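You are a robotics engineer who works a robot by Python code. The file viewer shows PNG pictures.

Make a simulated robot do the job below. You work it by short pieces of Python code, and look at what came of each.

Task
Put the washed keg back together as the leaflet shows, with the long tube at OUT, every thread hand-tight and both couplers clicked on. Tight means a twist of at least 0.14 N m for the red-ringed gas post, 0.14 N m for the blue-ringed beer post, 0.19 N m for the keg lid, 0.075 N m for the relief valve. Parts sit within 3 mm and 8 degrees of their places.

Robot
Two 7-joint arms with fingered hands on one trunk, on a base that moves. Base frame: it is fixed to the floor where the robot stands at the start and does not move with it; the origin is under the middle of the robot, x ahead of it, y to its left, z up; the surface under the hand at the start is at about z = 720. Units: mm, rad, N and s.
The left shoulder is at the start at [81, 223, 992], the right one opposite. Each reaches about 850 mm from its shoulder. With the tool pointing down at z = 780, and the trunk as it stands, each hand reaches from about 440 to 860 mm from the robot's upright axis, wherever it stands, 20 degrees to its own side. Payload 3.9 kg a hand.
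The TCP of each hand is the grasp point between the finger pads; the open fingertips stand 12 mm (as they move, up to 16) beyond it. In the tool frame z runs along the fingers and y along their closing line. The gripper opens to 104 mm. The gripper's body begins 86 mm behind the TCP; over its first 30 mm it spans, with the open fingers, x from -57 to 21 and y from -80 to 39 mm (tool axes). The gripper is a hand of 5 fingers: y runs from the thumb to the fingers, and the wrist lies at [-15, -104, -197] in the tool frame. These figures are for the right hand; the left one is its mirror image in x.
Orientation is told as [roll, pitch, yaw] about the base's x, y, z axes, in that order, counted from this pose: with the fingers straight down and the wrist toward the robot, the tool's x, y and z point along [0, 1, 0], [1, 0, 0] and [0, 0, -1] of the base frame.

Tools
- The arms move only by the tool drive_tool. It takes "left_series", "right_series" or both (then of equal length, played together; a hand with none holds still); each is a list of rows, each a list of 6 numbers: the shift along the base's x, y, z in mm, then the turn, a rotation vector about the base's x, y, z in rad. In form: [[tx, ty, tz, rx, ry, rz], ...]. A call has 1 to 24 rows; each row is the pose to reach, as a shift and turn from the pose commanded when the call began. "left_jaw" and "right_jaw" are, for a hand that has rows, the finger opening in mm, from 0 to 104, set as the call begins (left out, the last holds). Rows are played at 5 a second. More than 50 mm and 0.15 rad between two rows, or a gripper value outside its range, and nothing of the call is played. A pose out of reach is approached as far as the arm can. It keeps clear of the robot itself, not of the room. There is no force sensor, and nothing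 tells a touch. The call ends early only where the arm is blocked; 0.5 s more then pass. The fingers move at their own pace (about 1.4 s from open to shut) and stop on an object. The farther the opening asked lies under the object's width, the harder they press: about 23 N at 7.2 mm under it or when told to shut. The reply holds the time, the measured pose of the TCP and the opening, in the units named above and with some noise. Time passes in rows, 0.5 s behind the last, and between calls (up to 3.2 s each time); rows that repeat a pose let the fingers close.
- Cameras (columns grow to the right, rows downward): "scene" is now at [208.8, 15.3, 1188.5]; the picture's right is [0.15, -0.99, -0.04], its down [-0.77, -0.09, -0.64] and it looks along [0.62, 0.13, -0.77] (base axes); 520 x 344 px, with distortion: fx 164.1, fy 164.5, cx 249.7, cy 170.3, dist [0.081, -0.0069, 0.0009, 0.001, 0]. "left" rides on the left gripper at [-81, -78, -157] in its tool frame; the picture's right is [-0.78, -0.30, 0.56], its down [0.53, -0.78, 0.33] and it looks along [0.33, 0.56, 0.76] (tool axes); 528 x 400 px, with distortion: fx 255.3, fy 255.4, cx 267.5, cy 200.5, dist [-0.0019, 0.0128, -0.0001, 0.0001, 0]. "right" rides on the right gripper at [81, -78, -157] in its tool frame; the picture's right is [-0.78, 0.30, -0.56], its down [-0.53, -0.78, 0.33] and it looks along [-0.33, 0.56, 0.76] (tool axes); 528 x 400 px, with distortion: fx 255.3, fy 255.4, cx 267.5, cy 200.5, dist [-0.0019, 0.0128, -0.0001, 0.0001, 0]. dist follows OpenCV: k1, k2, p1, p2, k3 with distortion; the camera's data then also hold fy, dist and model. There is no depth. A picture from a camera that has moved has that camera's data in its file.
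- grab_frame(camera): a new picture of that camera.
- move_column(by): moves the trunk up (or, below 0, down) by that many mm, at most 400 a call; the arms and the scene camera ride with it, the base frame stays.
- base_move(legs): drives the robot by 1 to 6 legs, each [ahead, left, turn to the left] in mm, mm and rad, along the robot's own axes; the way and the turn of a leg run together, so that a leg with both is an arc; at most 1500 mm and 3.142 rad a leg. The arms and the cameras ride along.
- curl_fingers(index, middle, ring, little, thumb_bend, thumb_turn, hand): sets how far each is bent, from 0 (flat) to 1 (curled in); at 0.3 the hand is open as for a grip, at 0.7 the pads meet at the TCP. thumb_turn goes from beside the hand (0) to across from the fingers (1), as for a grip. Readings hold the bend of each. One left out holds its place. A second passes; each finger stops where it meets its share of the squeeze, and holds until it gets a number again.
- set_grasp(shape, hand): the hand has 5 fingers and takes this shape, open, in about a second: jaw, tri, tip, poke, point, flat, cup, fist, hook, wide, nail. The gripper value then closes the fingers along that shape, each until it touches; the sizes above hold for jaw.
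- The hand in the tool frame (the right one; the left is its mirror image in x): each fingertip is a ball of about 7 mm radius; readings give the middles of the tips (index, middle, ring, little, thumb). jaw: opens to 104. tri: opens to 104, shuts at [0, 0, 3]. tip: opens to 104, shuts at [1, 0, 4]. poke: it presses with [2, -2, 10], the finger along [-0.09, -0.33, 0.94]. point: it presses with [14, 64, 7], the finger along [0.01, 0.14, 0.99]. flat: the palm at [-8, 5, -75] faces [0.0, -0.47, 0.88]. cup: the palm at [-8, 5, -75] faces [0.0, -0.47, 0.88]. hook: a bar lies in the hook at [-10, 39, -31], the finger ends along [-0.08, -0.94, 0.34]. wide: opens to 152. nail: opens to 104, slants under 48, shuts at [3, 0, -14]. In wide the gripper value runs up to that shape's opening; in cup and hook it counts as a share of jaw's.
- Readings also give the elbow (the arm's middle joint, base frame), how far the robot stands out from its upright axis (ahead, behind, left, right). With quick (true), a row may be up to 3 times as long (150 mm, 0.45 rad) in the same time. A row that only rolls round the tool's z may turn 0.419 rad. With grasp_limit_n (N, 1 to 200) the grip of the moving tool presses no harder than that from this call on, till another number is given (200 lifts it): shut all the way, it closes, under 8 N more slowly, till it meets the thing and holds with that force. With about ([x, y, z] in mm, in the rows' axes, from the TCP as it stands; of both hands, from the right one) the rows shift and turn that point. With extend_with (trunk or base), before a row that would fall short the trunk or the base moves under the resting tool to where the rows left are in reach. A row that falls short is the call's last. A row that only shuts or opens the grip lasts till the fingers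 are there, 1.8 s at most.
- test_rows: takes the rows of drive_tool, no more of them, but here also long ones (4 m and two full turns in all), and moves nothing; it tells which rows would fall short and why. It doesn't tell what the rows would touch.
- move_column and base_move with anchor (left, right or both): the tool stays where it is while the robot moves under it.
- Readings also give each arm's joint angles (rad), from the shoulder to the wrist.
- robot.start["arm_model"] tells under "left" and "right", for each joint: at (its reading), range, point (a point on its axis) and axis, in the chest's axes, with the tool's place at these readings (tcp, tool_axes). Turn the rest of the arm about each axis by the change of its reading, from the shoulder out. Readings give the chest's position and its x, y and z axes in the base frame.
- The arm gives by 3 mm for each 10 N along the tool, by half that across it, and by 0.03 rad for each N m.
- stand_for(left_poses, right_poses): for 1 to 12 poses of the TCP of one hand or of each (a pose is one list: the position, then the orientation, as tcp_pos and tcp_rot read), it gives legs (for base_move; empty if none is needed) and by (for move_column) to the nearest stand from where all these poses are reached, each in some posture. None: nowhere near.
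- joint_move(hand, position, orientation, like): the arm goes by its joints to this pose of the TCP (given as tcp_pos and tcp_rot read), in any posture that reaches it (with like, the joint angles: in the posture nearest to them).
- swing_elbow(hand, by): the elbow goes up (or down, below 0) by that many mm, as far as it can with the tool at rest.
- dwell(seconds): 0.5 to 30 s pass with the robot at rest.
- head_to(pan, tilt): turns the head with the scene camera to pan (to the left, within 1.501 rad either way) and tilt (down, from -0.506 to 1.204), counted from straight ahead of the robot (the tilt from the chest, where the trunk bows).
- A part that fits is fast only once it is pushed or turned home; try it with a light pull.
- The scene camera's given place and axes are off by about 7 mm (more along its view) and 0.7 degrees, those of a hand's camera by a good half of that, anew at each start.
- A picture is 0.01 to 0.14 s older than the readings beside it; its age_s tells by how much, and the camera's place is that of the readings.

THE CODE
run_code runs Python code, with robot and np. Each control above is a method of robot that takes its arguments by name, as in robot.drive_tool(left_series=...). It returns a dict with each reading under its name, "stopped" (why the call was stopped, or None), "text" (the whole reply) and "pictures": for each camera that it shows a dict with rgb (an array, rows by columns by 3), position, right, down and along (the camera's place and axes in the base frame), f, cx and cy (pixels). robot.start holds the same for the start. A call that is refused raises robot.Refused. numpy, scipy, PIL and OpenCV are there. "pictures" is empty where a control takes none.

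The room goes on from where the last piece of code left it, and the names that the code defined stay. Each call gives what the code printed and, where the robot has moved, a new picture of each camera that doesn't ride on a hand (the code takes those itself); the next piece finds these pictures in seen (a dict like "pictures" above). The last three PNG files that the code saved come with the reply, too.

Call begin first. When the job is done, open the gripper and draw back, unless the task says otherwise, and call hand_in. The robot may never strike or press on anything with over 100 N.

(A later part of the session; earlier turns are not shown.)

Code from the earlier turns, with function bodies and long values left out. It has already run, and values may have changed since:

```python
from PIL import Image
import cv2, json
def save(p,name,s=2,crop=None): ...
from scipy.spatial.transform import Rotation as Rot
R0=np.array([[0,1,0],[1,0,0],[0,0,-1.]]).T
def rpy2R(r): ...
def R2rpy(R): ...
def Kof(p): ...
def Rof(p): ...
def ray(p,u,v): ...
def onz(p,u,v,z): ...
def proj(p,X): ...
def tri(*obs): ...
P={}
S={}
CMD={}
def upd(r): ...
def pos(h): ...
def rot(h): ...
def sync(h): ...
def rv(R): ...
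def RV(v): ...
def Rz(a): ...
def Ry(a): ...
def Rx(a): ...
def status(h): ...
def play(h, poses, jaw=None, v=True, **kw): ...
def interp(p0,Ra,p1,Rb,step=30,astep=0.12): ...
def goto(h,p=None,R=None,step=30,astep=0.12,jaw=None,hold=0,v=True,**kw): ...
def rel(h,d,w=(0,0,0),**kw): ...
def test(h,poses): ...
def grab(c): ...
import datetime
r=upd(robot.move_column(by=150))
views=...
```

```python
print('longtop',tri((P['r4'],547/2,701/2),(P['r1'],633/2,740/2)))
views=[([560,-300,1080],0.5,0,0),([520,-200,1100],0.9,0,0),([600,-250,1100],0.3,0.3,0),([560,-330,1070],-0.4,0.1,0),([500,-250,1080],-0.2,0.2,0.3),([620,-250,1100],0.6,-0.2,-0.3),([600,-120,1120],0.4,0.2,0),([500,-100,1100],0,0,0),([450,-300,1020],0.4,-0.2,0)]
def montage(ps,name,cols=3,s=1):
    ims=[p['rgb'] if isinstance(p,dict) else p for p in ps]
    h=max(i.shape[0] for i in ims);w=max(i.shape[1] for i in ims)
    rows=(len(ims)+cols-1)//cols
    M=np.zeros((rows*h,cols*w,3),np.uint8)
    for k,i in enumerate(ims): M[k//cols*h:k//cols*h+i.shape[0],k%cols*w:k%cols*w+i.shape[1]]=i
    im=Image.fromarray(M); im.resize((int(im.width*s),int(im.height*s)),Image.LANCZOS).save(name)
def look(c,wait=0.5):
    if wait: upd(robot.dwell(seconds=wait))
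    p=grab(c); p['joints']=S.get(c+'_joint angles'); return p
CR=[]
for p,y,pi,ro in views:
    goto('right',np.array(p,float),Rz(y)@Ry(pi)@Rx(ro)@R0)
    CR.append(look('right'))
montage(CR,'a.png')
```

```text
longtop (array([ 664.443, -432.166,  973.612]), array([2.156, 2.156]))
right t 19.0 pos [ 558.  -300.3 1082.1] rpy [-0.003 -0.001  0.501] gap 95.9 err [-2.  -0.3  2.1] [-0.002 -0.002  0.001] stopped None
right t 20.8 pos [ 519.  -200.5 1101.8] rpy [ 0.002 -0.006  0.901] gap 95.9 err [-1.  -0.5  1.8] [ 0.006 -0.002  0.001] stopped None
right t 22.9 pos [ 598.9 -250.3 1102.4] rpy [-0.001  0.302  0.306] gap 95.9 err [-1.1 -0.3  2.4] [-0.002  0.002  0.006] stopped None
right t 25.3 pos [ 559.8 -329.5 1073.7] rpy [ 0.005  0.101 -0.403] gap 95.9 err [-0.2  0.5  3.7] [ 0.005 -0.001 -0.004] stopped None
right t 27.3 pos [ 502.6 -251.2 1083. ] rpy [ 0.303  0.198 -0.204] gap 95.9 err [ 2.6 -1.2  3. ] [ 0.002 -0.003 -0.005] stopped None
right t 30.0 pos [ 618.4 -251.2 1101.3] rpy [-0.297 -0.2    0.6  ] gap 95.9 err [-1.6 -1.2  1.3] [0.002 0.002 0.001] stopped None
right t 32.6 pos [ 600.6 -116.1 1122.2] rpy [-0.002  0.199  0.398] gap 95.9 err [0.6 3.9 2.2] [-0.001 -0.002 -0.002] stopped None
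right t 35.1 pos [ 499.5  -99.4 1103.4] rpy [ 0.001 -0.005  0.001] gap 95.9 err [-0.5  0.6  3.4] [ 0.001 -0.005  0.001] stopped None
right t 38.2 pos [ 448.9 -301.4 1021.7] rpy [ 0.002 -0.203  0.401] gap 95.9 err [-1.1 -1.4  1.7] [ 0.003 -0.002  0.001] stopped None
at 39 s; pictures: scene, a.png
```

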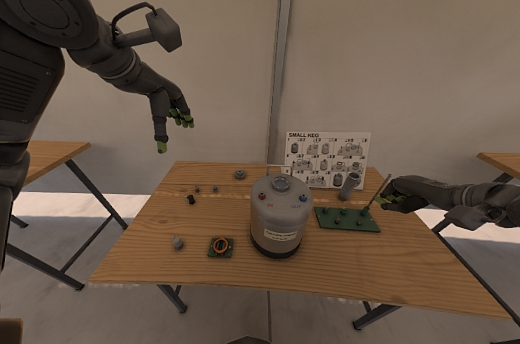

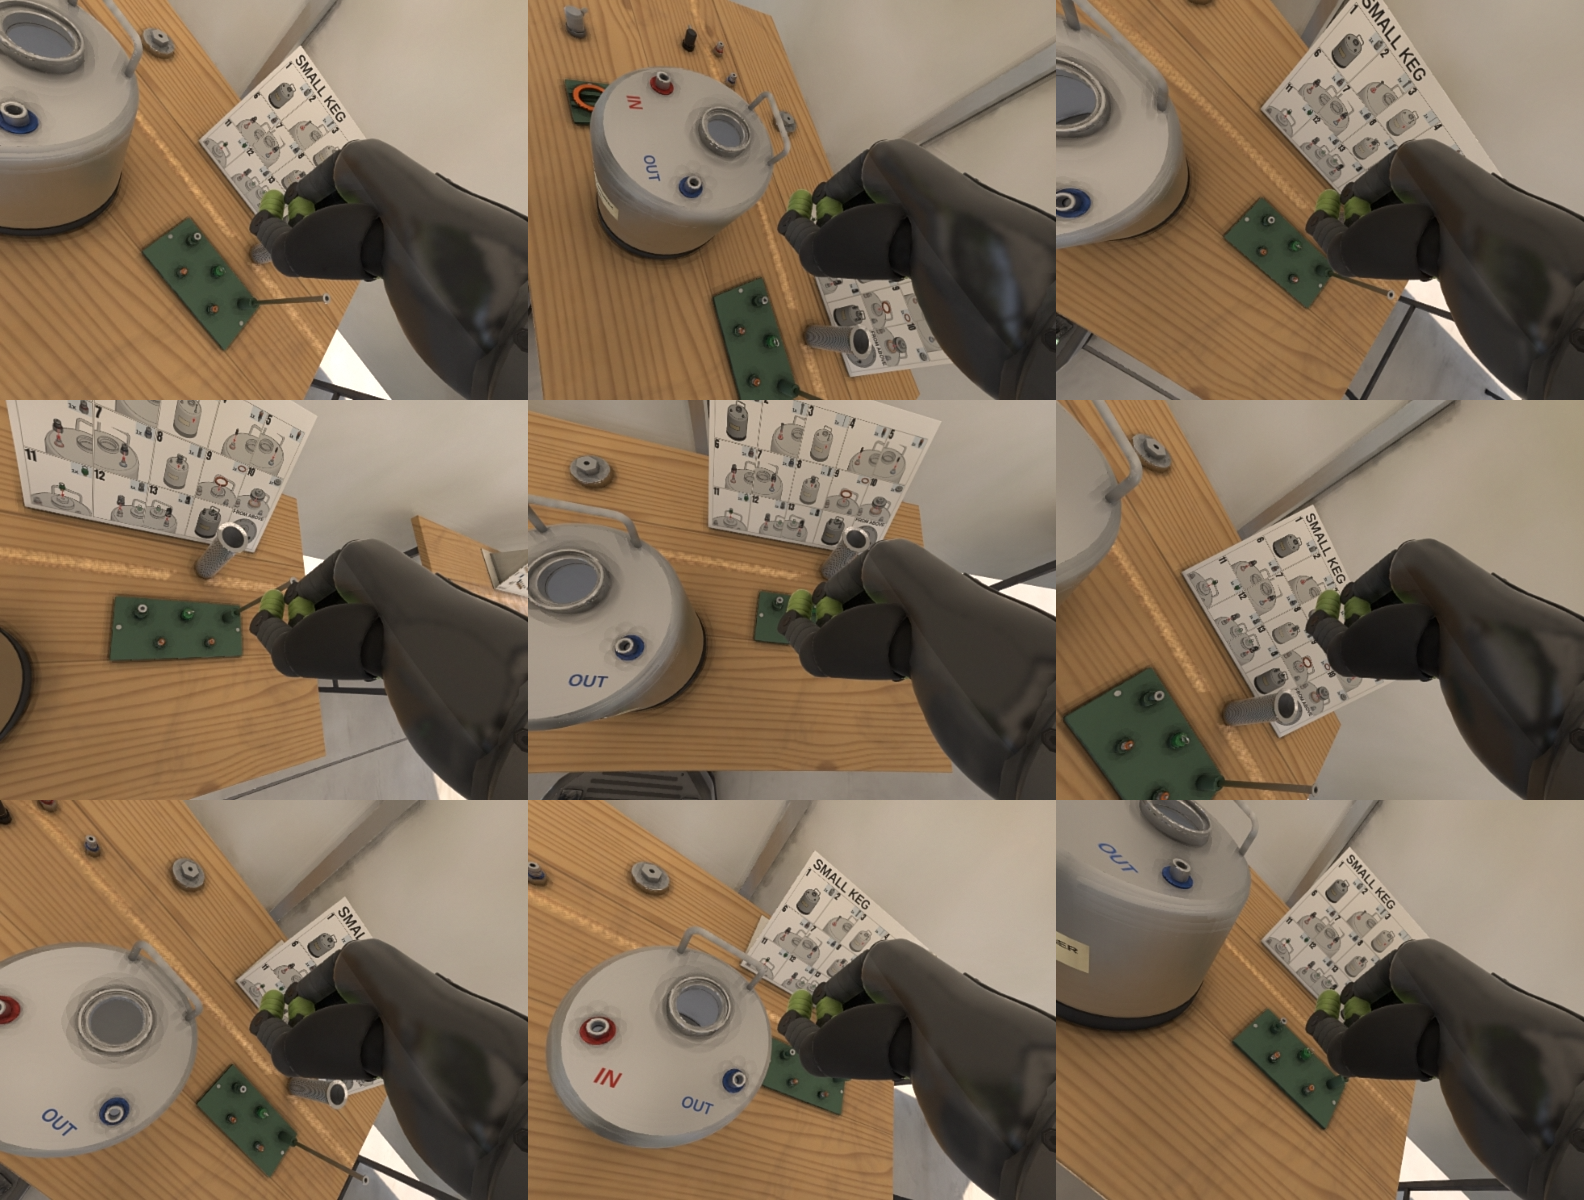

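```python
goto('right',[450,-330,1100],Rz(0.2)@R0)
upd(robot.set_grasp(shape='fist',hand='left'))
sync('left')
viewsL=[([500,250,1080],-0.5,0,0),([520,150,1100],-0.9,0,0),([620,60,1120],-0.9,-0.2,0),([640,30,1130],-1.0,-0.3,0.2),([560,80,1110],-0.3,0.2,0),([480,80,1100],0.1,0,-0.2),([620,250,1050],-0.4,0.2,0),([700,330,950],-0.6,-0.1,0.2),([600,380,920],0,0,0),([480,380,900],-0.3,0.2,0),([440,300,1000],-0.8,0.1,0)]
test('left',[(np.array(p,float),Rz(y)@Ry(pi)@Rx(ro)@R0) for p,y,pi,ro in viewsL])
```

```text
right t 39.9 pos [ 450.1 -328.2 1102.2] rpy [0.004 0.001 0.203] gap 95.9 err [0.1 1.8 2.2] [0.004 0.002 0.003] stopped None
every row is in reach
left fingertips at the last pose, as now bent (base frame): [[435.0, 297.0, 1053.0], [445.0, 309.0, 1052.0], [454.0, 321.0, 1060.0], [462.0, 328.0, 1062.0], [439.0, 268.0, 1018.0]]
at 41 s; pictures: scene
```

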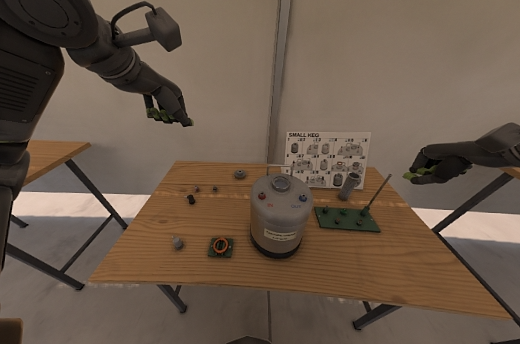

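```python
CL=[]
for p,y,pi,ro in viewsL:
    goto('left',np.array(p,float),Rz(y)@Ry(pi)@Rx(ro)@R0)
    CL.append(look('left'))
montage(CL,'a.png')
```

```text
left t 44.0 pos [ 499.4  249.1 1080.6] rpy [ 0.     0.    -0.498] gap 0.1 err [-0.6 -0.9  0.6] [ 0.    -0.     0.002] stopped None
left t 46.3 pos [ 520.1  148.3 1098. ] rpy [-0.006  0.003 -0.895] gap 0.1 err [ 0.1 -1.7 -2. ] [-0.001  0.007  0.005] stopped None
left t 48.4 pos [ 619.3   60.5 1119. ] rpy [ 0.003 -0.199 -0.904] gap 0.1 err [-0.7  0.5 -1. ] [ 0.003 -0.002 -0.003] stopped None
left t 49.7 pos [ 640.4   27.9 1129.1] rpy [ 0.198 -0.293 -1.002] gap 0.1 err [ 0.4 -2.1 -0.9] [ 0.005  0.005 -0.003] stopped None
left t 52.3 pos [ 558.4   80.3 1111. ] rpy [-0.003  0.2   -0.302] gap 0.1 err [-1.6  0.3  1. ] [-0.003  0.001 -0.001] stopped None
left t 54.2 pos [ 478.7   78.3 1099.8] rpy [-0.204 -0.004  0.106] gap 0.1 err [-1.3 -1.7 -0.2] [-0.004 -0.004  0.006] stopped None
left t 56.8 pos [ 618.7  254.  1048.4] rpy [-0.002  0.203 -0.402] gap 0.1 err [-1.3  4.  -1.6] [-0.001  0.004 -0.002] stopped None
left t 59.4 pos [698.7 329.8 949.7] rpy [ 0.197 -0.1   -0.597] gap 0.1 err [-1.3 -0.2 -0.3] [-0.002  0.002  0.003] stopped None
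left t 61.7 pos [600.7 381.6 918.6] rpy [0.001 0.005 0.001] gap 0.1 err [ 0.7  1.6 -1.4] [0.001 0.005 0.001] stopped None
left t 63.8 pos [478.6 381.6 902.2] rpy [-0.001  0.202 -0.301] gap 0.1 err [-1.4  1.6  2.2] [-0.     0.002 -0.001] stopped None
left t 66.2 pos [441.6 301.9 997.5] rpy [ 0.001  0.101 -0.8  ] gap 0.1 err [ 1.6  1.9 -2.5] [ 0.001 -0.    -0.   ] stopped None
at 67 s; pictures: scene, a.png
```

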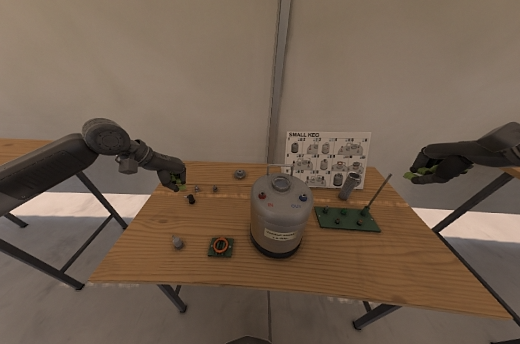

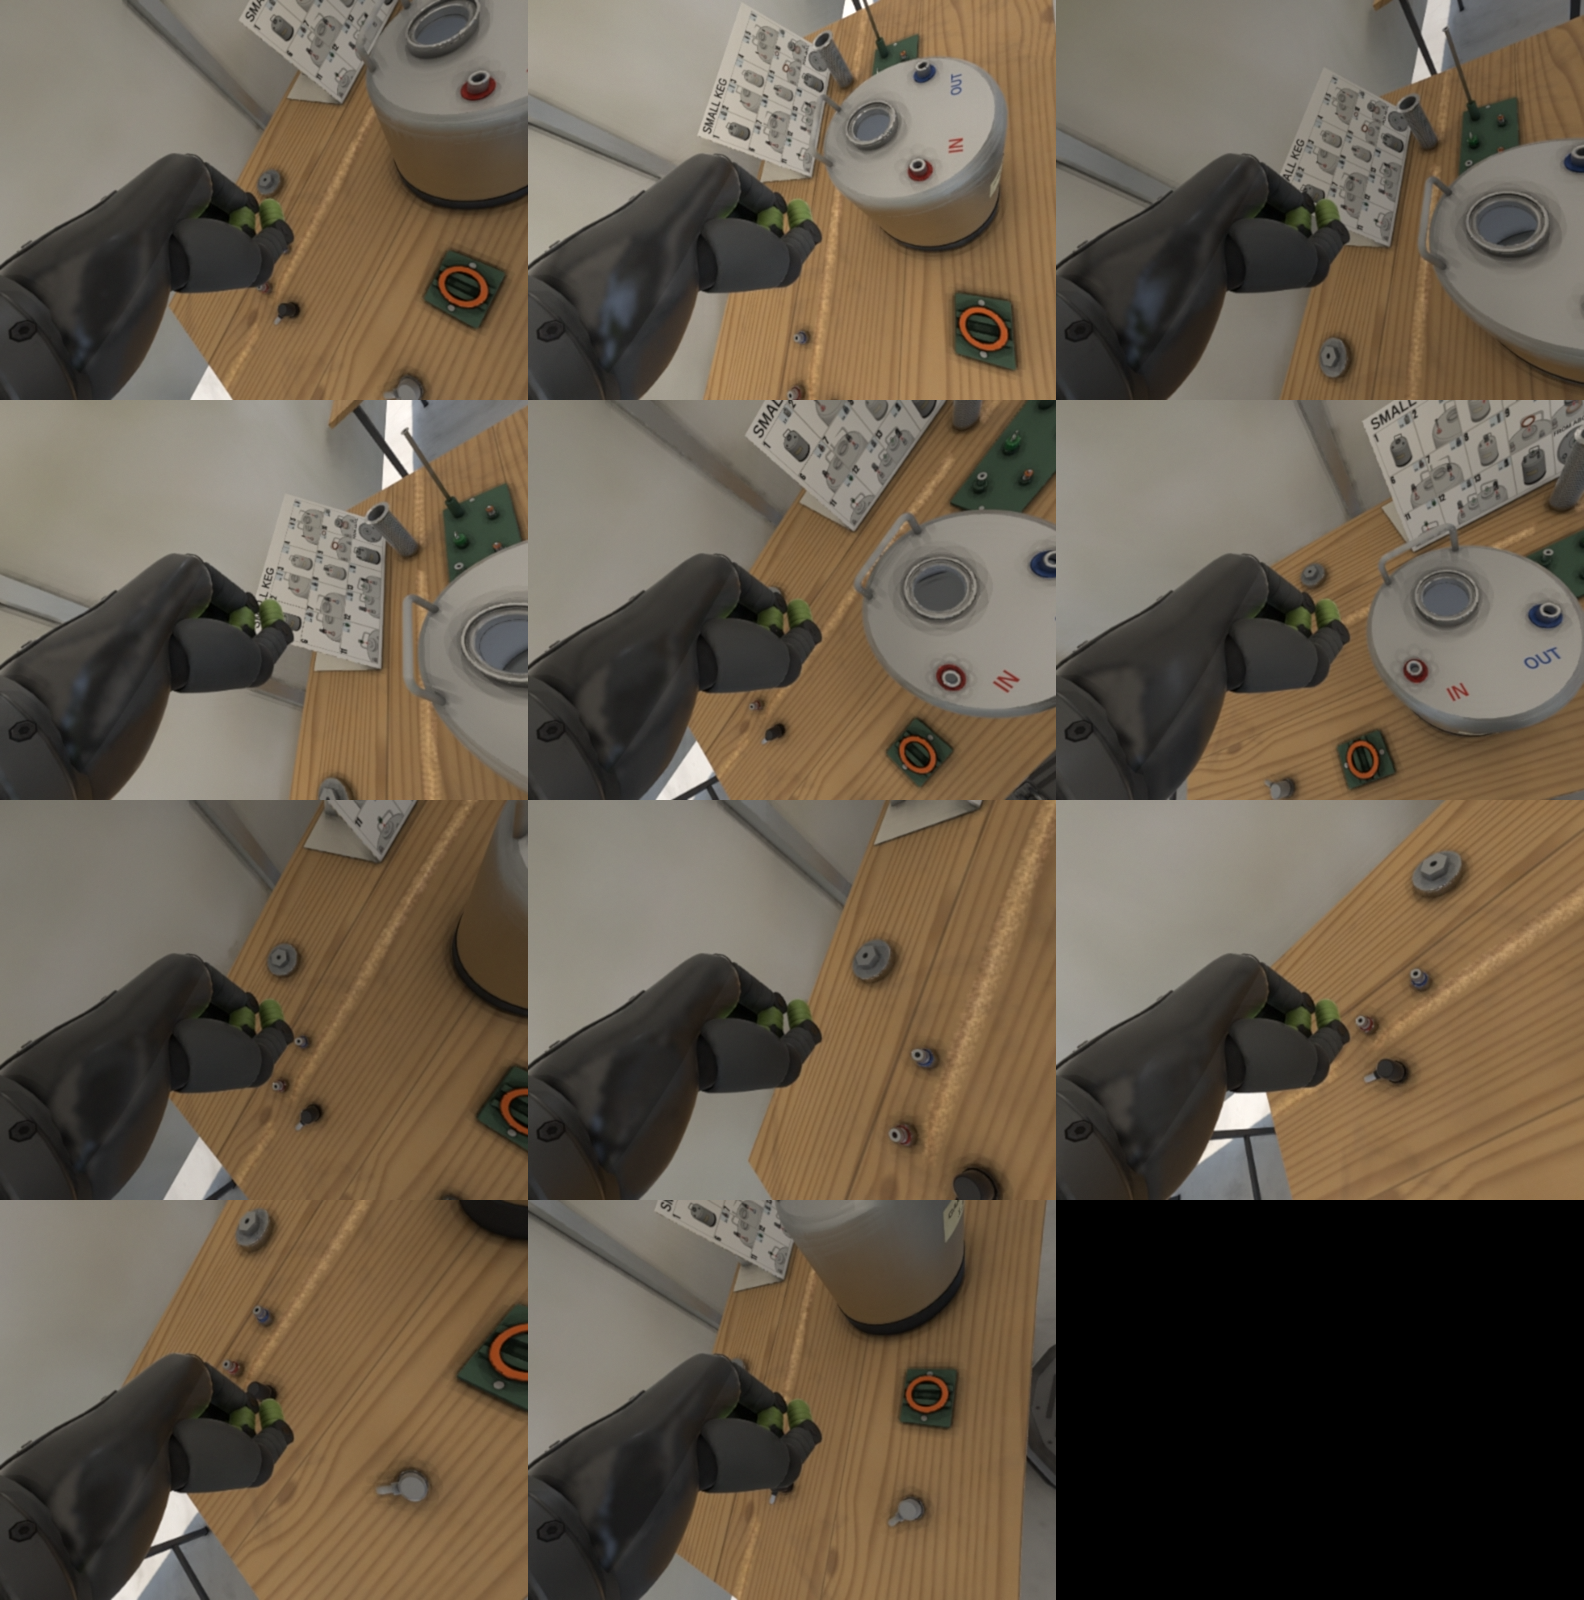

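```python
from scipy.optimize import least_squares
from scipy.sparse import lil_matrix
for k in ['r1','r2','r3','r4','r5','r0']: P[k]['cam']='right'
P['l0']['cam']='left'
IM=[P[k] for k in ['r2','r3','r4','r5']]+CR+CL
def handmask(c):
    m=np.full((400,528),255,np.uint8)
    poly=np.array([[243,225],[255,185],[285,170],[345,130],[400,140],[528,205],[528,400],[430,400],[375,290],[270,285]])
    if c=='left': poly=np.array([[533-x,y] for x,y in poly])+[[4,10]]; poly=np.vstack([poly]); 
    cv2.fillPoly(m,[poly.astype(np.int32)],0)
    if c=='left': cv2.fillPoly(m,[np.array([[0,230],[20,230],[120,400],[0,400]])],0)
    return cv2.erode(m,np.ones((9,9),np.uint8))
sift=cv2.SIFT_create(contrastThreshold=0.02,edgeThreshold=8,enable_precise_upscale=True)
def feats(p):
    g=cv2.cvtColor(p['rgb'],cv2.COLOR_RGB2GRAY)
    k,d=sift.detectAndCompute(g,handmask(p['cam']))
    d=np.sqrt(d/(d.sum(1,keepdims=True)+1e-9))
    return np.array([q.pt for q in k]),d.astype(np.float32),np.array([q.size for q in k])
def rays(p,uv):
    x=cv2.undistortPoints(np.array(uv,float).reshape(-1,1,2),Kof(p),np.array(p['dist'],float))[:,0]
    d=np.c_[x,np.ones(len(x))]@Rof(p).T; return d/np.linalg.norm(d,axis=1,keepdims=True)
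F=[feats(p) for p in IM]; print([len(f[0]) for f in F])
D=[rays(p,f[0]) for p,f in zip(IM,F)]
pairs=[]
bf=cv2.BFMatcher()
for i in range(len(IM)):
    for j in range(i+1,len(IM)):
        b=IM[j]['position']-IM[i]['position']
        if np.linalg.norm(b)<30: continue
        for m,n in bf.knnMatch(F[i][1],F[j][1],k=2):
            if m.distance<0.7*n.distance and F[i][2][m.queryIdx]<12:
                d1,d2=D[i][m.queryIdx],D[j][m.trainIdx]
                t=np.linalg.lstsq(np.c_[d1,-d2],b,rcond=None)[0]
                if t.min()<100 or t.max()>1100: continue
                X1=IM[i]['position']+t[0]*d1;X2=IM[j]['position']+t[1]*d2
                if np.linalg.norm(X1-X2)/t.mean()<0.03 and 680<X1[2]<1050: pairs.append((i,m.queryIdx,j,m.trainIdx,(X1+X2)/2))
print(len(pairs))
```

```text
[657, 462, 795, 688, 647, 540, 686, 772, 678, 638, 621, 605, 441, 485, 692, 506, 606, 605, 672, 286, 214, 181, 158, 324]
10006
at 67 s; pictures: none, as the robot has not moved
```

```python
par={}
def find(a):
    par.setdefault(a,a)
    while par[a]!=a: par[a]=par[par[a]]; a=par[a]
    return a
for i,a,j,b,X in pairs: par[find((i,tuple(F[i][0][a].round(2))))]=find((j,tuple(F[j][0][b].round(2))))
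T={}
for k in list(par): T.setdefault(find(k),[]).append(k)
tracks=[t for t in T.values() if len(t)>=3 and len(set(i for i,_ in t))==len(t)]
print(len(tracks))
oi=np.array([i for t in tracks for i,_ in t]); ot=np.array([k for k,t in enumerate(tracks) for _ in t]); ouv=np.array([uv for t in tracks for _,uv in t])
on=cv2.undistortPoints(ouv.reshape(-1,1,2).astype(float),Kof(IM[0]),np.array(IM[0]['dist'],float))[:,0]
C0=np.array([p['position'] for p in IM]);RC0=np.array([Rof(p) for p in IM]);side=np.array([0 if p['cam']=='right' else 1 for p in IM])
NV=len(IM)
def cams(x):
    he=x[:12].reshape(2,6);dv=x[12:].reshape(NV,6)
    R=RC0@Rot.from_rotvec(he[side,3:]*1e-3).as_matrix(); C=C0+np.einsum('nij,nj->ni',RC0,he[side,:3])
    return C+dv[:,:3],Rot.from_rotvec(dv[:,3:]*1e-3).as_matrix()@R
def resid(x,w):
    C,R=cams(x)
    d=np.einsum('nij,nj->ni',R[oi],np.c_[on,np.ones(len(on))]);d/=np.linalg.norm(d,axis=1,keepdims=True)
    M=(np.eye(3)-d[:,:,None]*d[:,None,:])*w[:,None,None]
    A=np.zeros((len(tracks),3,3));b=np.zeros((len(tracks),3))
    np.add.at(A,ot,M);np.add.at(b,ot,np.einsum('nij,nj->ni',M,C[oi]))
    X=np.linalg.solve(A+1e-9*np.eye(3),b[...,None])[...,0]
    Y=np.einsum('nji,nj->ni',R[oi],X[ot]-C[oi])
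    return (Y[:,:2]/Y[:,2:]-on)*255,X,Y[:,2]
x=np.zeros(12+6*NV);w=np.ones(len(oi));dep=np.full(len(oi),450.)
for it,sc in enumerate([3,1.5,.7,.5,.4]):
    ww=w*(450/dep)**2
    def f(x):
        e,_,_=resid(x,ww)
        return np.r_[(e*np.sqrt(w)[:,None]).ravel()/0.4,(x[:12].reshape(2,6)/[4,4,4,8,8,8]).ravel(),(x[12:].reshape(NV,6)/[.7,.7,.7,2,2,2]).ravel()]
    x=least_squares(f,x,max_nfev=4).x
    e,X,dep=resid(x,ww);dep=np.clip(dep,100,2000);en=np.linalg.norm(e,axis=1);w=1/(1+(en/sc)**2)**2
    print(np.median(en),(en<1).mean())
print(x[:12].reshape(2,6));print(x[12:].reshape(NV,6).round(1))
XBA=x.copy()
```

```text
558
0.6154320742114257 0.8061716489874639
0.21959680604550832 0.9334619093539055
0.20104348891627957 0.9389263902282224
0.18811093110863908 0.9379620700739312
0.17572433236333318 0.9321761491481839
[[-3.424  4.895  6.188  1.505 -5.469  5.801]
 [-0.64  -1.04   4.07   5.251 -5.058 -0.269]]
[[ 0.1 -0.5 -0.2 -0.3 -0.   0.5]
 [ 0.1  0.1  0.1  0.8 -0.6 -0.7]
 [-0.2 -0.1  1.5 -1.8 -1.8 -0.5]
 [ 0.2  0.1 -0.7  1.6  1.1 -0.2]
 [ 0.  -0.4 -0.6 -0.8  1.5 -1.3]
 [-0.1  0.4 -0.2  1.   0.7  2.2]
 [ 0.   0.2  0.3 -0.8  0.5  0.1]
 [ 0.1 -0.3 -0.4 -0.4 -0.4 -1.6]
 [ 0.4  0.5  0.2  0.7 -0.  -0.2]
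 [-0.1  0.4  0.2 -1.1  0.1  2.8]
 [-0.3 -0.2 -0.1  0.   0.5  1.1]
 [-0.5 -0.6 -0.2 -0.7 -0.8 -1.9]
 [-0.2  0.2 -0.  -0.1 -0.1 -0.5]
 [ 0.4 -0.3 -0.1 -0.8 -0.6 -0.9]
 [-0.1  0.5 -0.4  0.3  0.3  0.1]
 [ 0.2 -0.4 -0.3  0.8  0.4  0.1]
 [-0.   0.3 -0.2  0.3  0.7 -1. ]
 [ 0.4  0.7 -0.   1.8 -0.4  0.7]
 [ 0.3 -0.7  0.5  0.5  0.3 -0.3]
 [-0.4  0.2  0.4 -0.5  0.4  1.8]
 [-0.1 -0.3  0.1 -0.9  0.3 -1.6]
 [ 0.4  0.7  0.1  2.3 -0.8  0.2]
 [-0.4 -0.4 -0.  -1.3  1.1 -0.7]
 [-0.2  0.   0.3 -0.8 -1.   1.3]]
at 67 s; pictures: none, as the robot has not moved
```

```python
HE={'right':XBA[:6].copy(),'left':XBA[6:12].copy()}
def fix(p,dv=None):
    q=dict(p)
    if 'raw' not in q: q['raw']=(np.array(p['position'],float),Rof(p))
    C,R=q['raw']
    if p['cam'] in HE:
        he=HE[p['cam']]; C=C+R@he[:3]; R=R@RV(he[3:]*1e-3)
    if dv is not None: C=C+dv[:3]; R=RV(dv[3:]*1e-3)@R
    q['position']=C;q['right'],q['down'],q['along']=R.T
    return q
IMF=[fix(p,XBA[12+6*i:18+6*i]) for i,p in enumerate(IM)]
RF=IMF[:13];LF=IMF[13:]
def look(c,wait=0.5):
    if wait: upd(robot.dwell(seconds=wait))
    p=grab(c); p['joints']=S.get(c+'_joint angles'); p['tips']=np.array(S.get(c+'_fingertips',[]),float)
    p['other']={h:(pos(h),rot(h)) for h in('left','right')}
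    return fix(p)
def zoom(p,c,half=40,s=6,marks=(),curves=(),grid=True,gain=1.0):
    # c: pixel centre; output pixel = (u-u0+0.5)*s-0.5
    u0=int(round(c[0]))-half;v0=int(round(c[1]))-half
    M=np.array([[s,0,(0.5-u0)*s-0.5],[0,s,(0.5-v0)*s-0.5]],float)
    im=cv2.warpAffine(p['rgb'],M,(2*half*s,2*half*s),flags=cv2.INTER_CUBIC)
    if gain!=1: im=np.clip(im*float(gain),0,255).astype(np.uint8)
    im=np.ascontiguousarray(im)
    t=lambda uv:tuple(int(round(z*16)) for z in M@np.r_[uv,1])
    if grid:
        st=10 if half<=60 else 20
        for g in range((u0//st+1)*st,u0+2*half,st):
            X=int((g-u0+0.5)*s-0.5);cv2.line(im,(X,0),(X,6),(255,255,0),1);cv2.putText(im,str(g),(X-12,17),0,0.35,(255,255,0),1)
        for g in range((v0//st+1)*st,v0+2*half,st):
            Y=int((g-v0+0.5)*s-0.5);cv2.line(im,(0,Y),(6,Y),(255,255,0),1);cv2.putText(im,str(g),(8,Y+4),0,0.35,(255,255,0),1)
    for m in marks:
        a=t(m);cv2.circle(im,a,2*16,(0,255,255),-1,cv2.LINE_AA,4)
    for cu in curves:
        for uv in cu: cv2.circle(im,t(uv),12,(255,0,255),-1,cv2.LINE_AA,4)
    return im
def circ(c,r,n=36,R=None):
    a=np.linspace(0,2*np.pi,n,endpoint=False);q=np.c_[r*np.cos(a),r*np.sin(a),0*a]
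    if R is not None:q=q@R.T
    return np.array(c,float)+q
def ball(p,c,r):
    d=c-p['position'];d/=np.linalg.norm(d);a=np.cross(d,[0,0.1,1]);a/=np.linalg.norm(a);b=np.cross(d,a)
    return proj(p,circ(c,r,24,np.c_[a,b,d]))
ims=[]
for h in['right','left']:
    upd(robot.set_grasp(shape='tip',hand=h))
    rel(h,[0,0,0],jaw=30,hold=3)
    p=look(h); print(p['tips'],S[h+'_bend'])
    tips=p['tcp']+p['tips']@p['R'].T
    ims.append(zoom(p,proj(p,p['tcp']),70,5,marks=[proj(p,p['tcp'])],curves=[ball(p,t,7) for t in tips[[0,4]]]))
montage(ims,'a.png',2)
```

```text
right t 70.6 pos [ 451.1 -328.2 1102.6] rpy [ 0.003 -0.001  0.203] gap 30.0 err [1.1 1.8 2.6] [ 0.003 -0.     0.003] stopped None
[[ -0.8  21.5   5. ]
 [ -8.3  -3.9 -46. ]
 [-25.4  -6.9 -55.7]
 [-37.1  -7.5 -61.5]
 [ -0.7 -23.1   3.9]] [0.58, 0.93, 0.95, 0.96, 0.59, 1.0]
left t 74.2 pos [441.7 301.8 997.5] rpy [ 0.001  0.101 -0.8  ] gap 28.9 err [ 1.7  1.8 -2.5] [ 0.001 -0.    -0.   ] stopped None
[[ -0.3  21.6   3.8]
 [  8.7  -3.5 -47.4]
 [ 24.8  -6.7 -54.8]
 [ 35.8  -8.6 -62.3]
 [ -0.5 -22.7   2.9]] [0.58, 0.93, 0.95, 0.96, 0.59, 1.0]
at 75 s; pictures: scene, a.png
```

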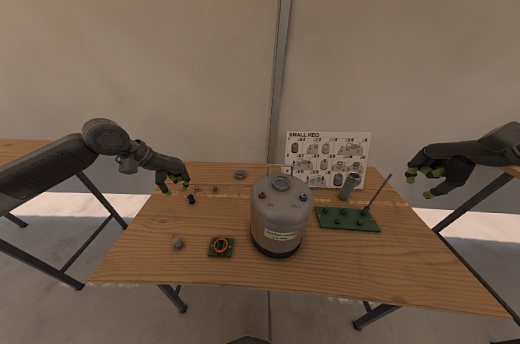

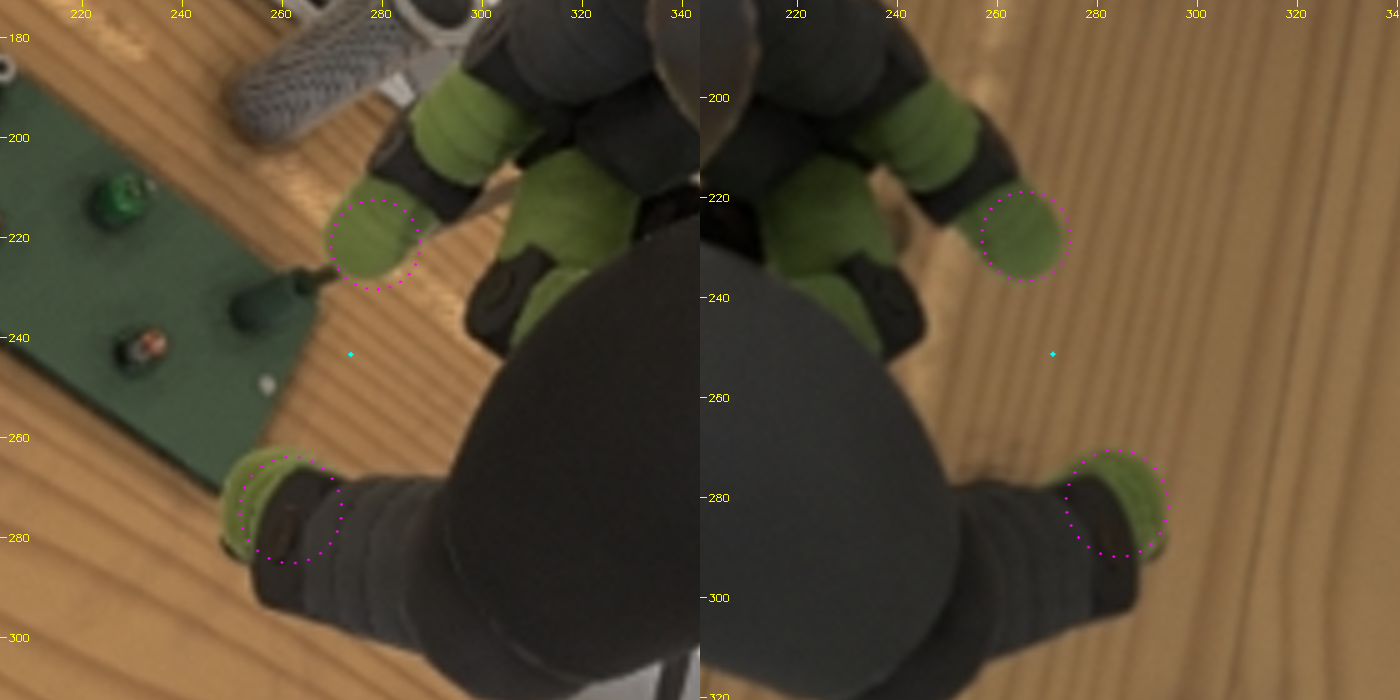

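```python
def m2(k,u,v): return (u-528*(k%3),v-400*(k//3))
CRF=RF[4:]
def T_(L,*o): return tri(*[(L[k],*m2(k,u,v)) for k,u,v in o])
O={}
O['OUT'],e=T_(CRF,(0,13,109),(1,694,182),(4,624,646),(6,114,1112),(7,739,1079),(8,1180,865));print(O['OUT'],e)
O['IN'],e=T_(LF,(0,479,77),(1,919,164),(4,951,678),(5,1415,668));print(O['IN'],e)
O['mouth'],e=T_(CRF,(1,726,129),(4,567,580),(6,116,1019),(7,701,1004));print(O['mouth'],e)
O['short'],e=T_(CRF,(0,197,236),(1,764,300),(3,142,608),(5,1159,695),(6,242,1089));print(O['short'],e)
O['long'],e=T_(CRF,(0,326,298),(2,1391,294),(5,1315,789),(6,366,1180));print(O['long'],e)
O['pop1'],e=T_(CRF,(0,183,271),(1,742,330),(3,161,642),(5,1130,745));print(O['pop1'],e)
O['pop2'],e=T_(CRF,(0,215,309),(1,758,382),(3,211,641));print(O['pop2'],e)
O['prv'],e=T_(CRF,(0,221,271),(1,774,342),(3,190,612),(5,1183,740));print(O['prv'],e)
O['mesh'],e=T_(CRF,(1,860,342),(3,234,537),(5,1286,707),(6,337,1094));print(O['mesh'],e)
O['lid'],e=T_(LF,(6,279,957),(7,865,956),(8,1433,864),(9,249,1222));print(O['lid'],e)
O['bpost'],e=T_(LF,(6,298,1042),(7,917,1055),(8,1417,974),(9,258,1311));print(O['bpost'],e)
O['rpost'],e=T_(LF,(6,277,1086),(7,896,1134),(8,1361,1021),(9,228,1365));print(O['rpost'],e)
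O['black'],e=T_(LF,(6,307,1115),(7,971,1189),(8,1389,1071));print(O['black'],e)
O['grey'],e=T_(LF,(9,412,1487),(10,909,1510),(5,1280,788));print(O['grey'],e)
O['ring'],e=T_(LF,(0,463,286),(1,984,328),(4,917,754),(5,1363,761),(10,927,1394));print(O['ring'],e)
print('handle',T_(CRF,(7,688,931),(1,764,94)))
```

```text
[ 487.656 -103.404  990.612] [0.484 0.555 0.967 1.088 0.818 0.566]
[474.255  26.888 989.873] [0.288 0.901 0.711 0.207]
[538.737 -32.249 988.577] [0.365 1.096 0.946 0.994]
[ 648.338 -262.397  771.247] [0.482 0.706 0.253 1.185 1.288]
[ 664.486 -426.745  972.231] [0.557 0.398 0.615 0.829]
[ 596.633 -300.921  762.85 ] [1.172 0.763 0.408 1.831]
[ 606.858 -390.243  760.245] [1.351 1.094 1.364]
[ 659.438 -345.757  750.681] [0.421 0.59  0.379 0.341]
[ 771.741 -379.08   866.977] [0.882 0.565 0.99  0.117]
[860.828 190.125 746.981] [0.797 1.387 1.369 1.905]
[709.94  302.337 753.383] [1.724 1.243 1.936 1.067]
[694.414 399.926 749.912] [1.006 0.501 0.947 0.44 ]
[616.244 396.975 745.28 ] [1.993 0.478 1.585]
[395.166 346.38  748.829] [1.583 0.351 1.455]
[408.506 176.049 740.31 ] [0.471 0.621 1.103 1.91  1.085]
handle (array([ 597.074,   19.288, 1006.449]), array([0.389, 0.389]))
at 75 s; pictures: none, as the robot has not moved
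```

```python
vs=[([520,-300,900],0.3,-0.6,0,60),([560,-300,830],0.3,-0.5,0,40),([570,-330,830],0.0,-0.3,0.5,20),([600,-300,840],0.5,0.0,-0.3,50),([640,-310,830],0.3,0.1,0,70)]
ps=[(np.array(p,float),Rz(y)@Ry(pi)@Rx(ro)@R0) for p,y,pi,ro,g in vs]
for p,R in ps: print('cam',p+R@[81,-78,-157],'wrist',p+R@[-15,-104,-197])
test('right',ps)
```

```text
cam [ 349.872 -267.84   985.536] wrist [ 336.165 -372.568 1003.868]
cam [ 398.761 -265.09   930.385] wrist [ 387.012 -369.213  953.024]
cam [ 443.291 -334.186  975.675] wrist [ 421.68  -437.611  957.558]
cam [ 472.206 -228.769  966.051] wrist [ 487.691 -311.345 1032.634]
cam [ 556.893 -250.921  994.003] wrist [ 564.363 -349.099 1036.398]
every row is in reach
right fingertips at the last pose, as now bent (base frame): [[659.0, -304.0, 826.0], [642.0, -319.0, 879.0], [645.0, -334.0, 887.0], [648.0, -346.0, 894.0], [617.0, -317.0, 831.0]]
at 75 s; pictures: scene
```

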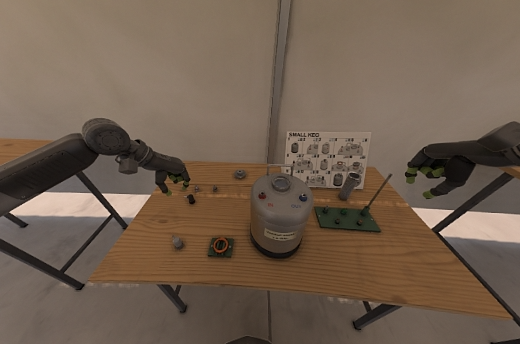

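```python
CR2=[]
for (p,R),v_ in zip(ps,vs):
    goto('right',p,R,jaw=v_[4],step=25,astep=0.1)
    CR2.append(look('right',1.0))
montage(CR2,'a.png')
montage([zoom(p,proj(p,O[k]-[0,0,15]),30,5) for k in['short','pop1','prv'] for p in CR2],'b.png',5)
```

```text
right t 77.1 pos [ 519.1 -301.4  901.7] rpy [ 0.001 -0.602  0.295] gap 58.5 err [-0.9 -1.4  1.7] [ 0.001 -0.002 -0.004] stopped None
right t 79.4 pos [ 558.8 -300.3  832.8] rpy [ 0.002 -0.502  0.3  ] gap 39.2 err [-1.2 -0.3  2.8] [ 0.002 -0.001  0.001] stopped None
right t 82.7 pos [ 570.3 -330.1  831.1] rpy [ 0.499 -0.303 -0.003] gap 16.4 err [ 0.3 -0.1  1.1] [-0.001 -0.003 -0.003] stopped None
right t 87.1 pos [ 598.3 -300.3  842.2] rpy [-0.297 -0.004  0.503] gap 48.6 err [-1.7 -0.3  2.2] [ 0.005 -0.002  0.003] stopped None
right t 89.4 pos [ 637.9 -310.2  832.6] rpy [0.001 0.098 0.305] gap 73.3 err [-2.1 -0.2  2.6] [ 0.002 -0.002  0.005] stopped None
at 90 s; pictures: scene, a.png, b.png
```

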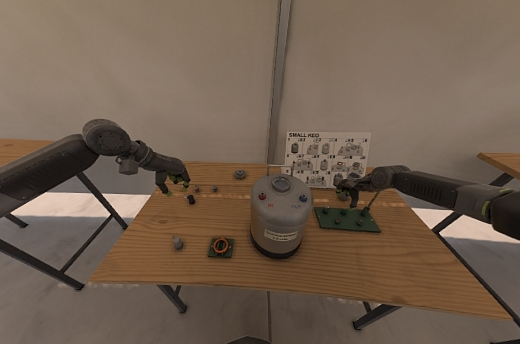

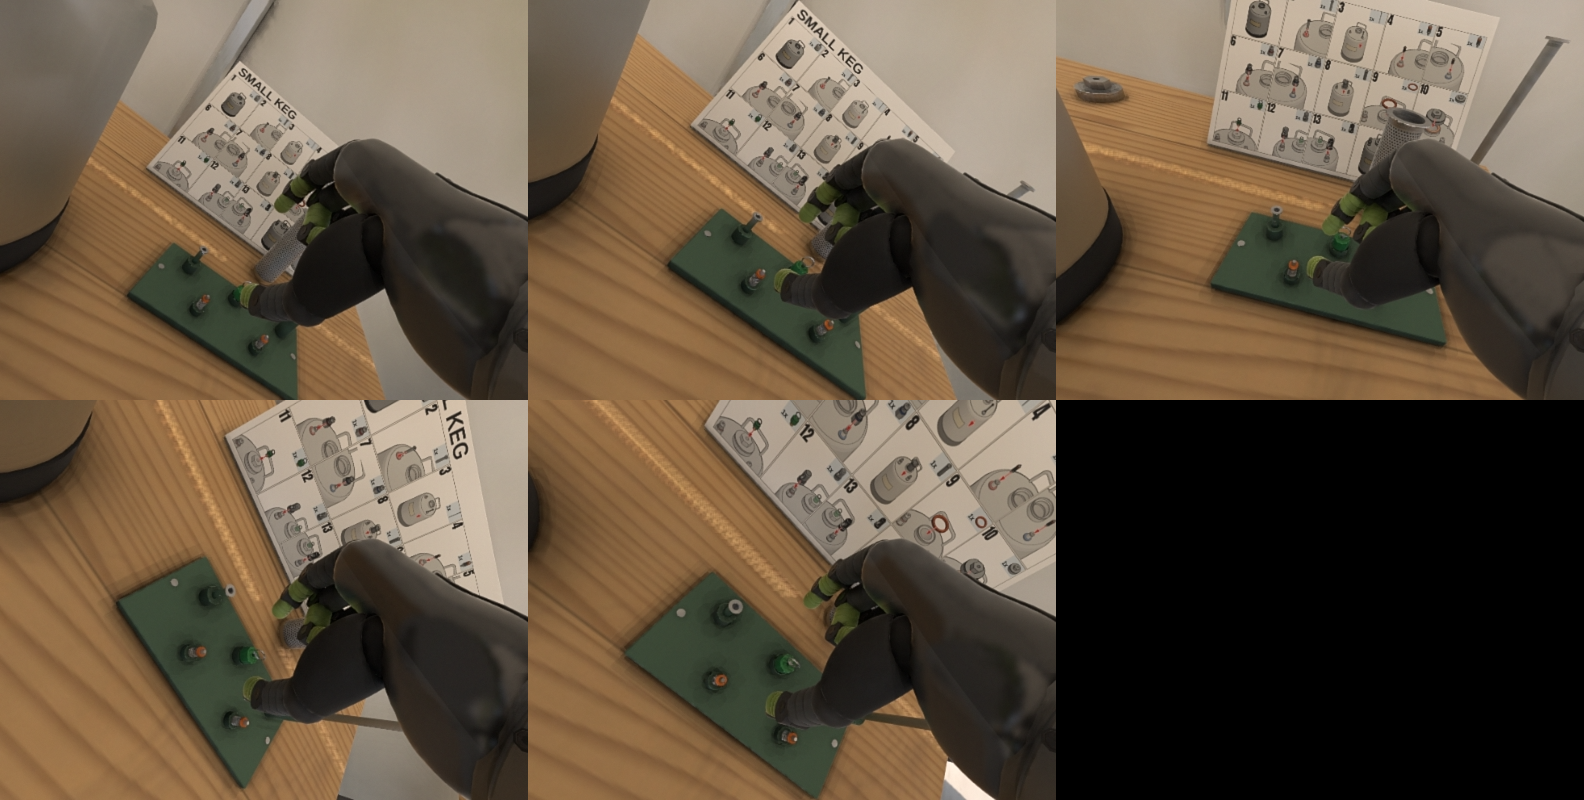

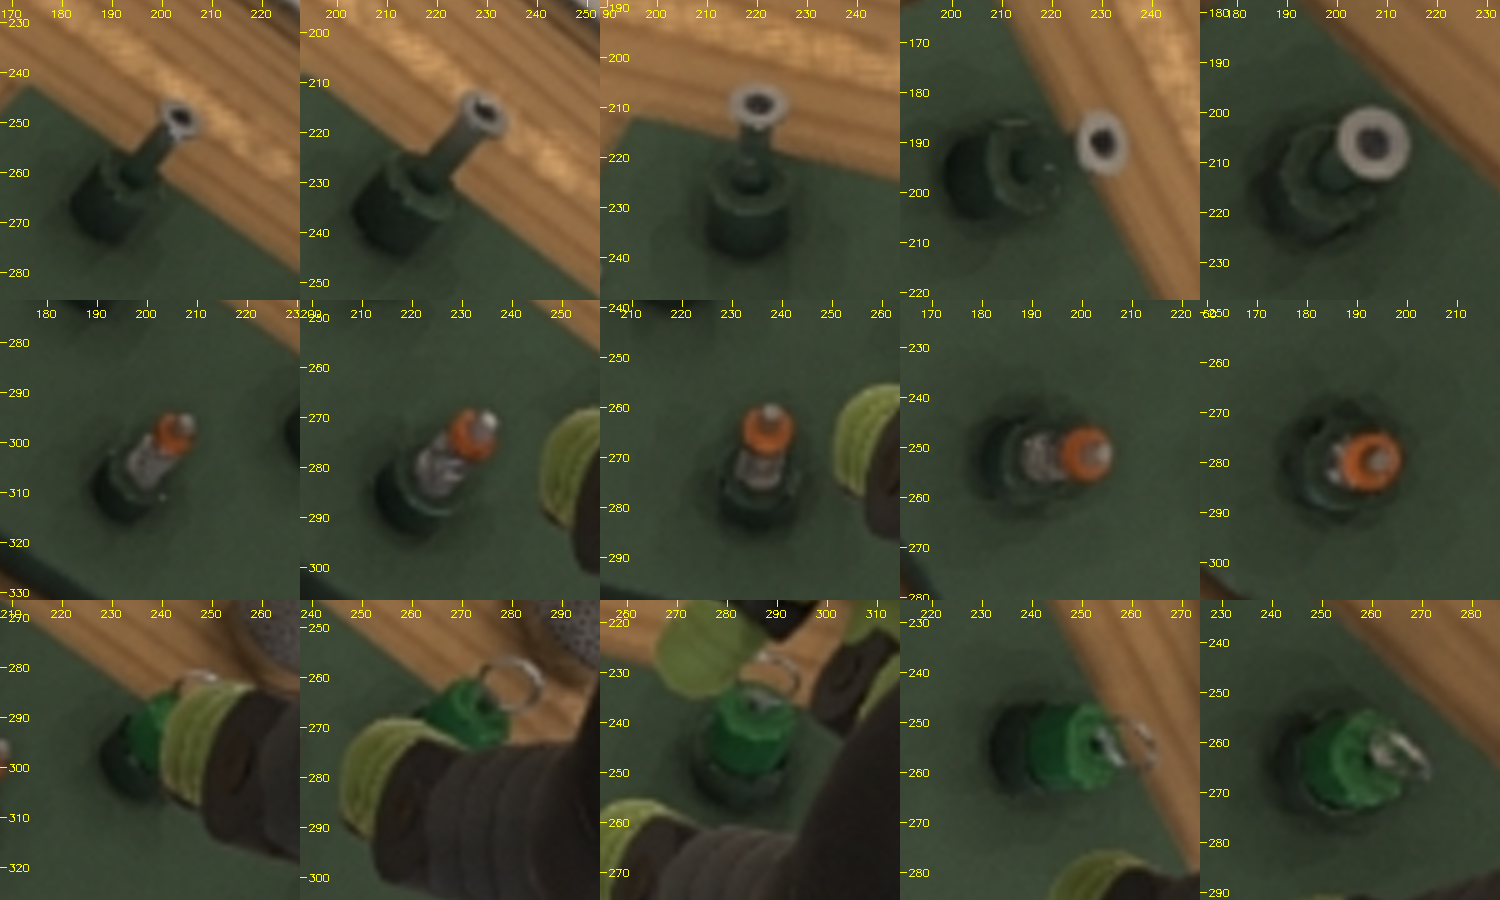

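```python
goto('right',[560,-300,900],Rz(0.3)@R0)
vsl=[([600,330,850],-0.3,-0.5,0,60),([640,400,830],-0.3,-0.4,0,40),([640,420,830],0.0,-0.2,-0.5,20),([700,380,830],-0.5,0.0,0.2,50),([740,260,850],-0.3,-0.5,0,70),([760,230,900],-0.7,-0.6,0,30),([440,250,850],-0.3,0.1,0,80),([420,400,830],-0.2,0.0,0,50)]
psl=[(np.array(p,float),Rz(y)@Ry(pi)@Rx(ro)@R0) for p,y,pi,ro,g in vsl]
for p,R in psl: print('cam',p+R@[-81,-78,-157],'wrist',p+R@[15,-104,-197])
test('left',psl)
```

```text
right t 91.7 pos [ 557.2 -297.9  901.8] rpy [ 0.003 -0.01   0.299] gap 73.3 err [-2.8  2.1  1.8] [ 0.006 -0.009 -0.001] stopped None
cam [438.761 295.09  950.385] wrist [427.012 399.213 973.024]
cam [489.021 361.916 944.232] wrist [479.632 465.309 970.95 ]
cam [528.467 424.186 987.597] wrist [505.155 527.611 971.728]
cam [578.535 320.355 967.778] wrist [ 597.016  408.415 1026.053]
cam [578.761 225.09  950.385] wrist [567.012 329.213 973.024]
cam [590.778 266.629 985.536] wrist [ 618.936  368.428 1003.868]
cam [ 356.893  190.921 1014.003] wrist [ 364.363  289.099 1056.398]
cam [327.463 336.111 987.   ] wrist [ 321.053  435.363 1027.   ]
every row is in reach
left fingertips at the last pose, as now bent (base frame): [[441.0, 396.0, 826.0], [417.0, 410.0, 877.0], [417.0, 426.0, 885.0], [419.0, 437.0, 892.0], [397.0, 405.0, 827.0]]
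at 92 s; pictures: scene
```

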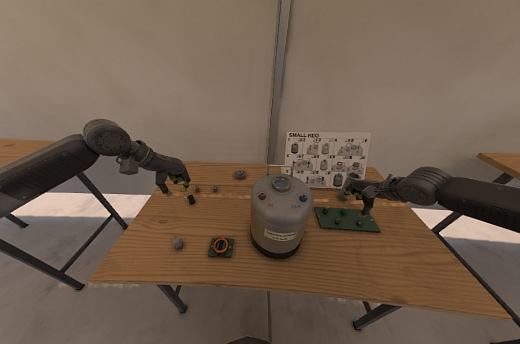

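```python
CL2=[]
for (p,R),v_ in zip(psl,vsl):
    goto('left',p,R,jaw=v_[4],step=25,astep=0.1)
    CL2.append(look('left',1.0))
montage(CL2,'a.png')
montage([zoom(CL2[i],proj(CL2[i].copy(),O[k]-[0,0,12]),30,5,gain=1.3) for k,I in[('rpost',[0,1,2,3]),('bpost',[0,1,2,3]),('black',[0,1,2,3]),('lid',[0,1,4,5])] for i in I]+[zoom(CL2[i],proj(CL2[i].copy(),O[k]-[0,0,12]),50,3,gain=1.3) for k,i in[('ring',6),('ring',7),('grey',6),('grey',7)]],'b.png',4)
```

```text
left t 94.2 pos [600.6 329.4 848. ] rpy [-0.001 -0.499 -0.297] gap 59.6 err [ 0.6 -0.6 -2. ] [-0.001  0.001  0.003] stopped None
left t 97.0 pos [638.2 401.2 827.7] rpy [-0.001 -0.399 -0.3  ] gap 40.0 err [-1.8  1.2 -2.3] [-0.001  0.001 -0.   ] stopped None
left t 99.6 pos [639.8 418.5 828. ] rpy [-0.507 -0.195  0.003] gap 18.9 err [-0.2 -1.5 -2. ] [-0.007  0.005  0.002] stopped None
left t 102.9 pos [699.9 380.7 830.9] rpy [ 0.203  0.003 -0.493] gap 50.2 err [-0.1  0.7  0.9] [0.004 0.001 0.007] stopped None
left t 105.8 pos [739.9 257.8 846.9] rpy [-0.006 -0.496 -0.297] gap 69.3 err [-0.1 -2.2 -3.1] [-0.004  0.005  0.   ] stopped None
left t 109.1 pos [759.1 230.  899.2] rpy [-0.008 -0.601 -0.694] gap 28.8 err [-0.9  0.  -0.8] [-0.006  0.003  0.001] stopped None
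left t 113.9 pos [439.7 247.6 852. ] rpy [-0.006  0.1   -0.299] gap 81.1 err [-0.3 -2.4  2. ] [-0.006  0.002  0.002] stopped None
left t 117.2 pos [418.7 398.1 829. ] rpy [-0.003  0.004 -0.199] gap 50.8 err [-1.3 -1.9 -1. ] [-0.002  0.005  0.001] stopped None
at 118 s; pictures: scene, a.png, b.png
```

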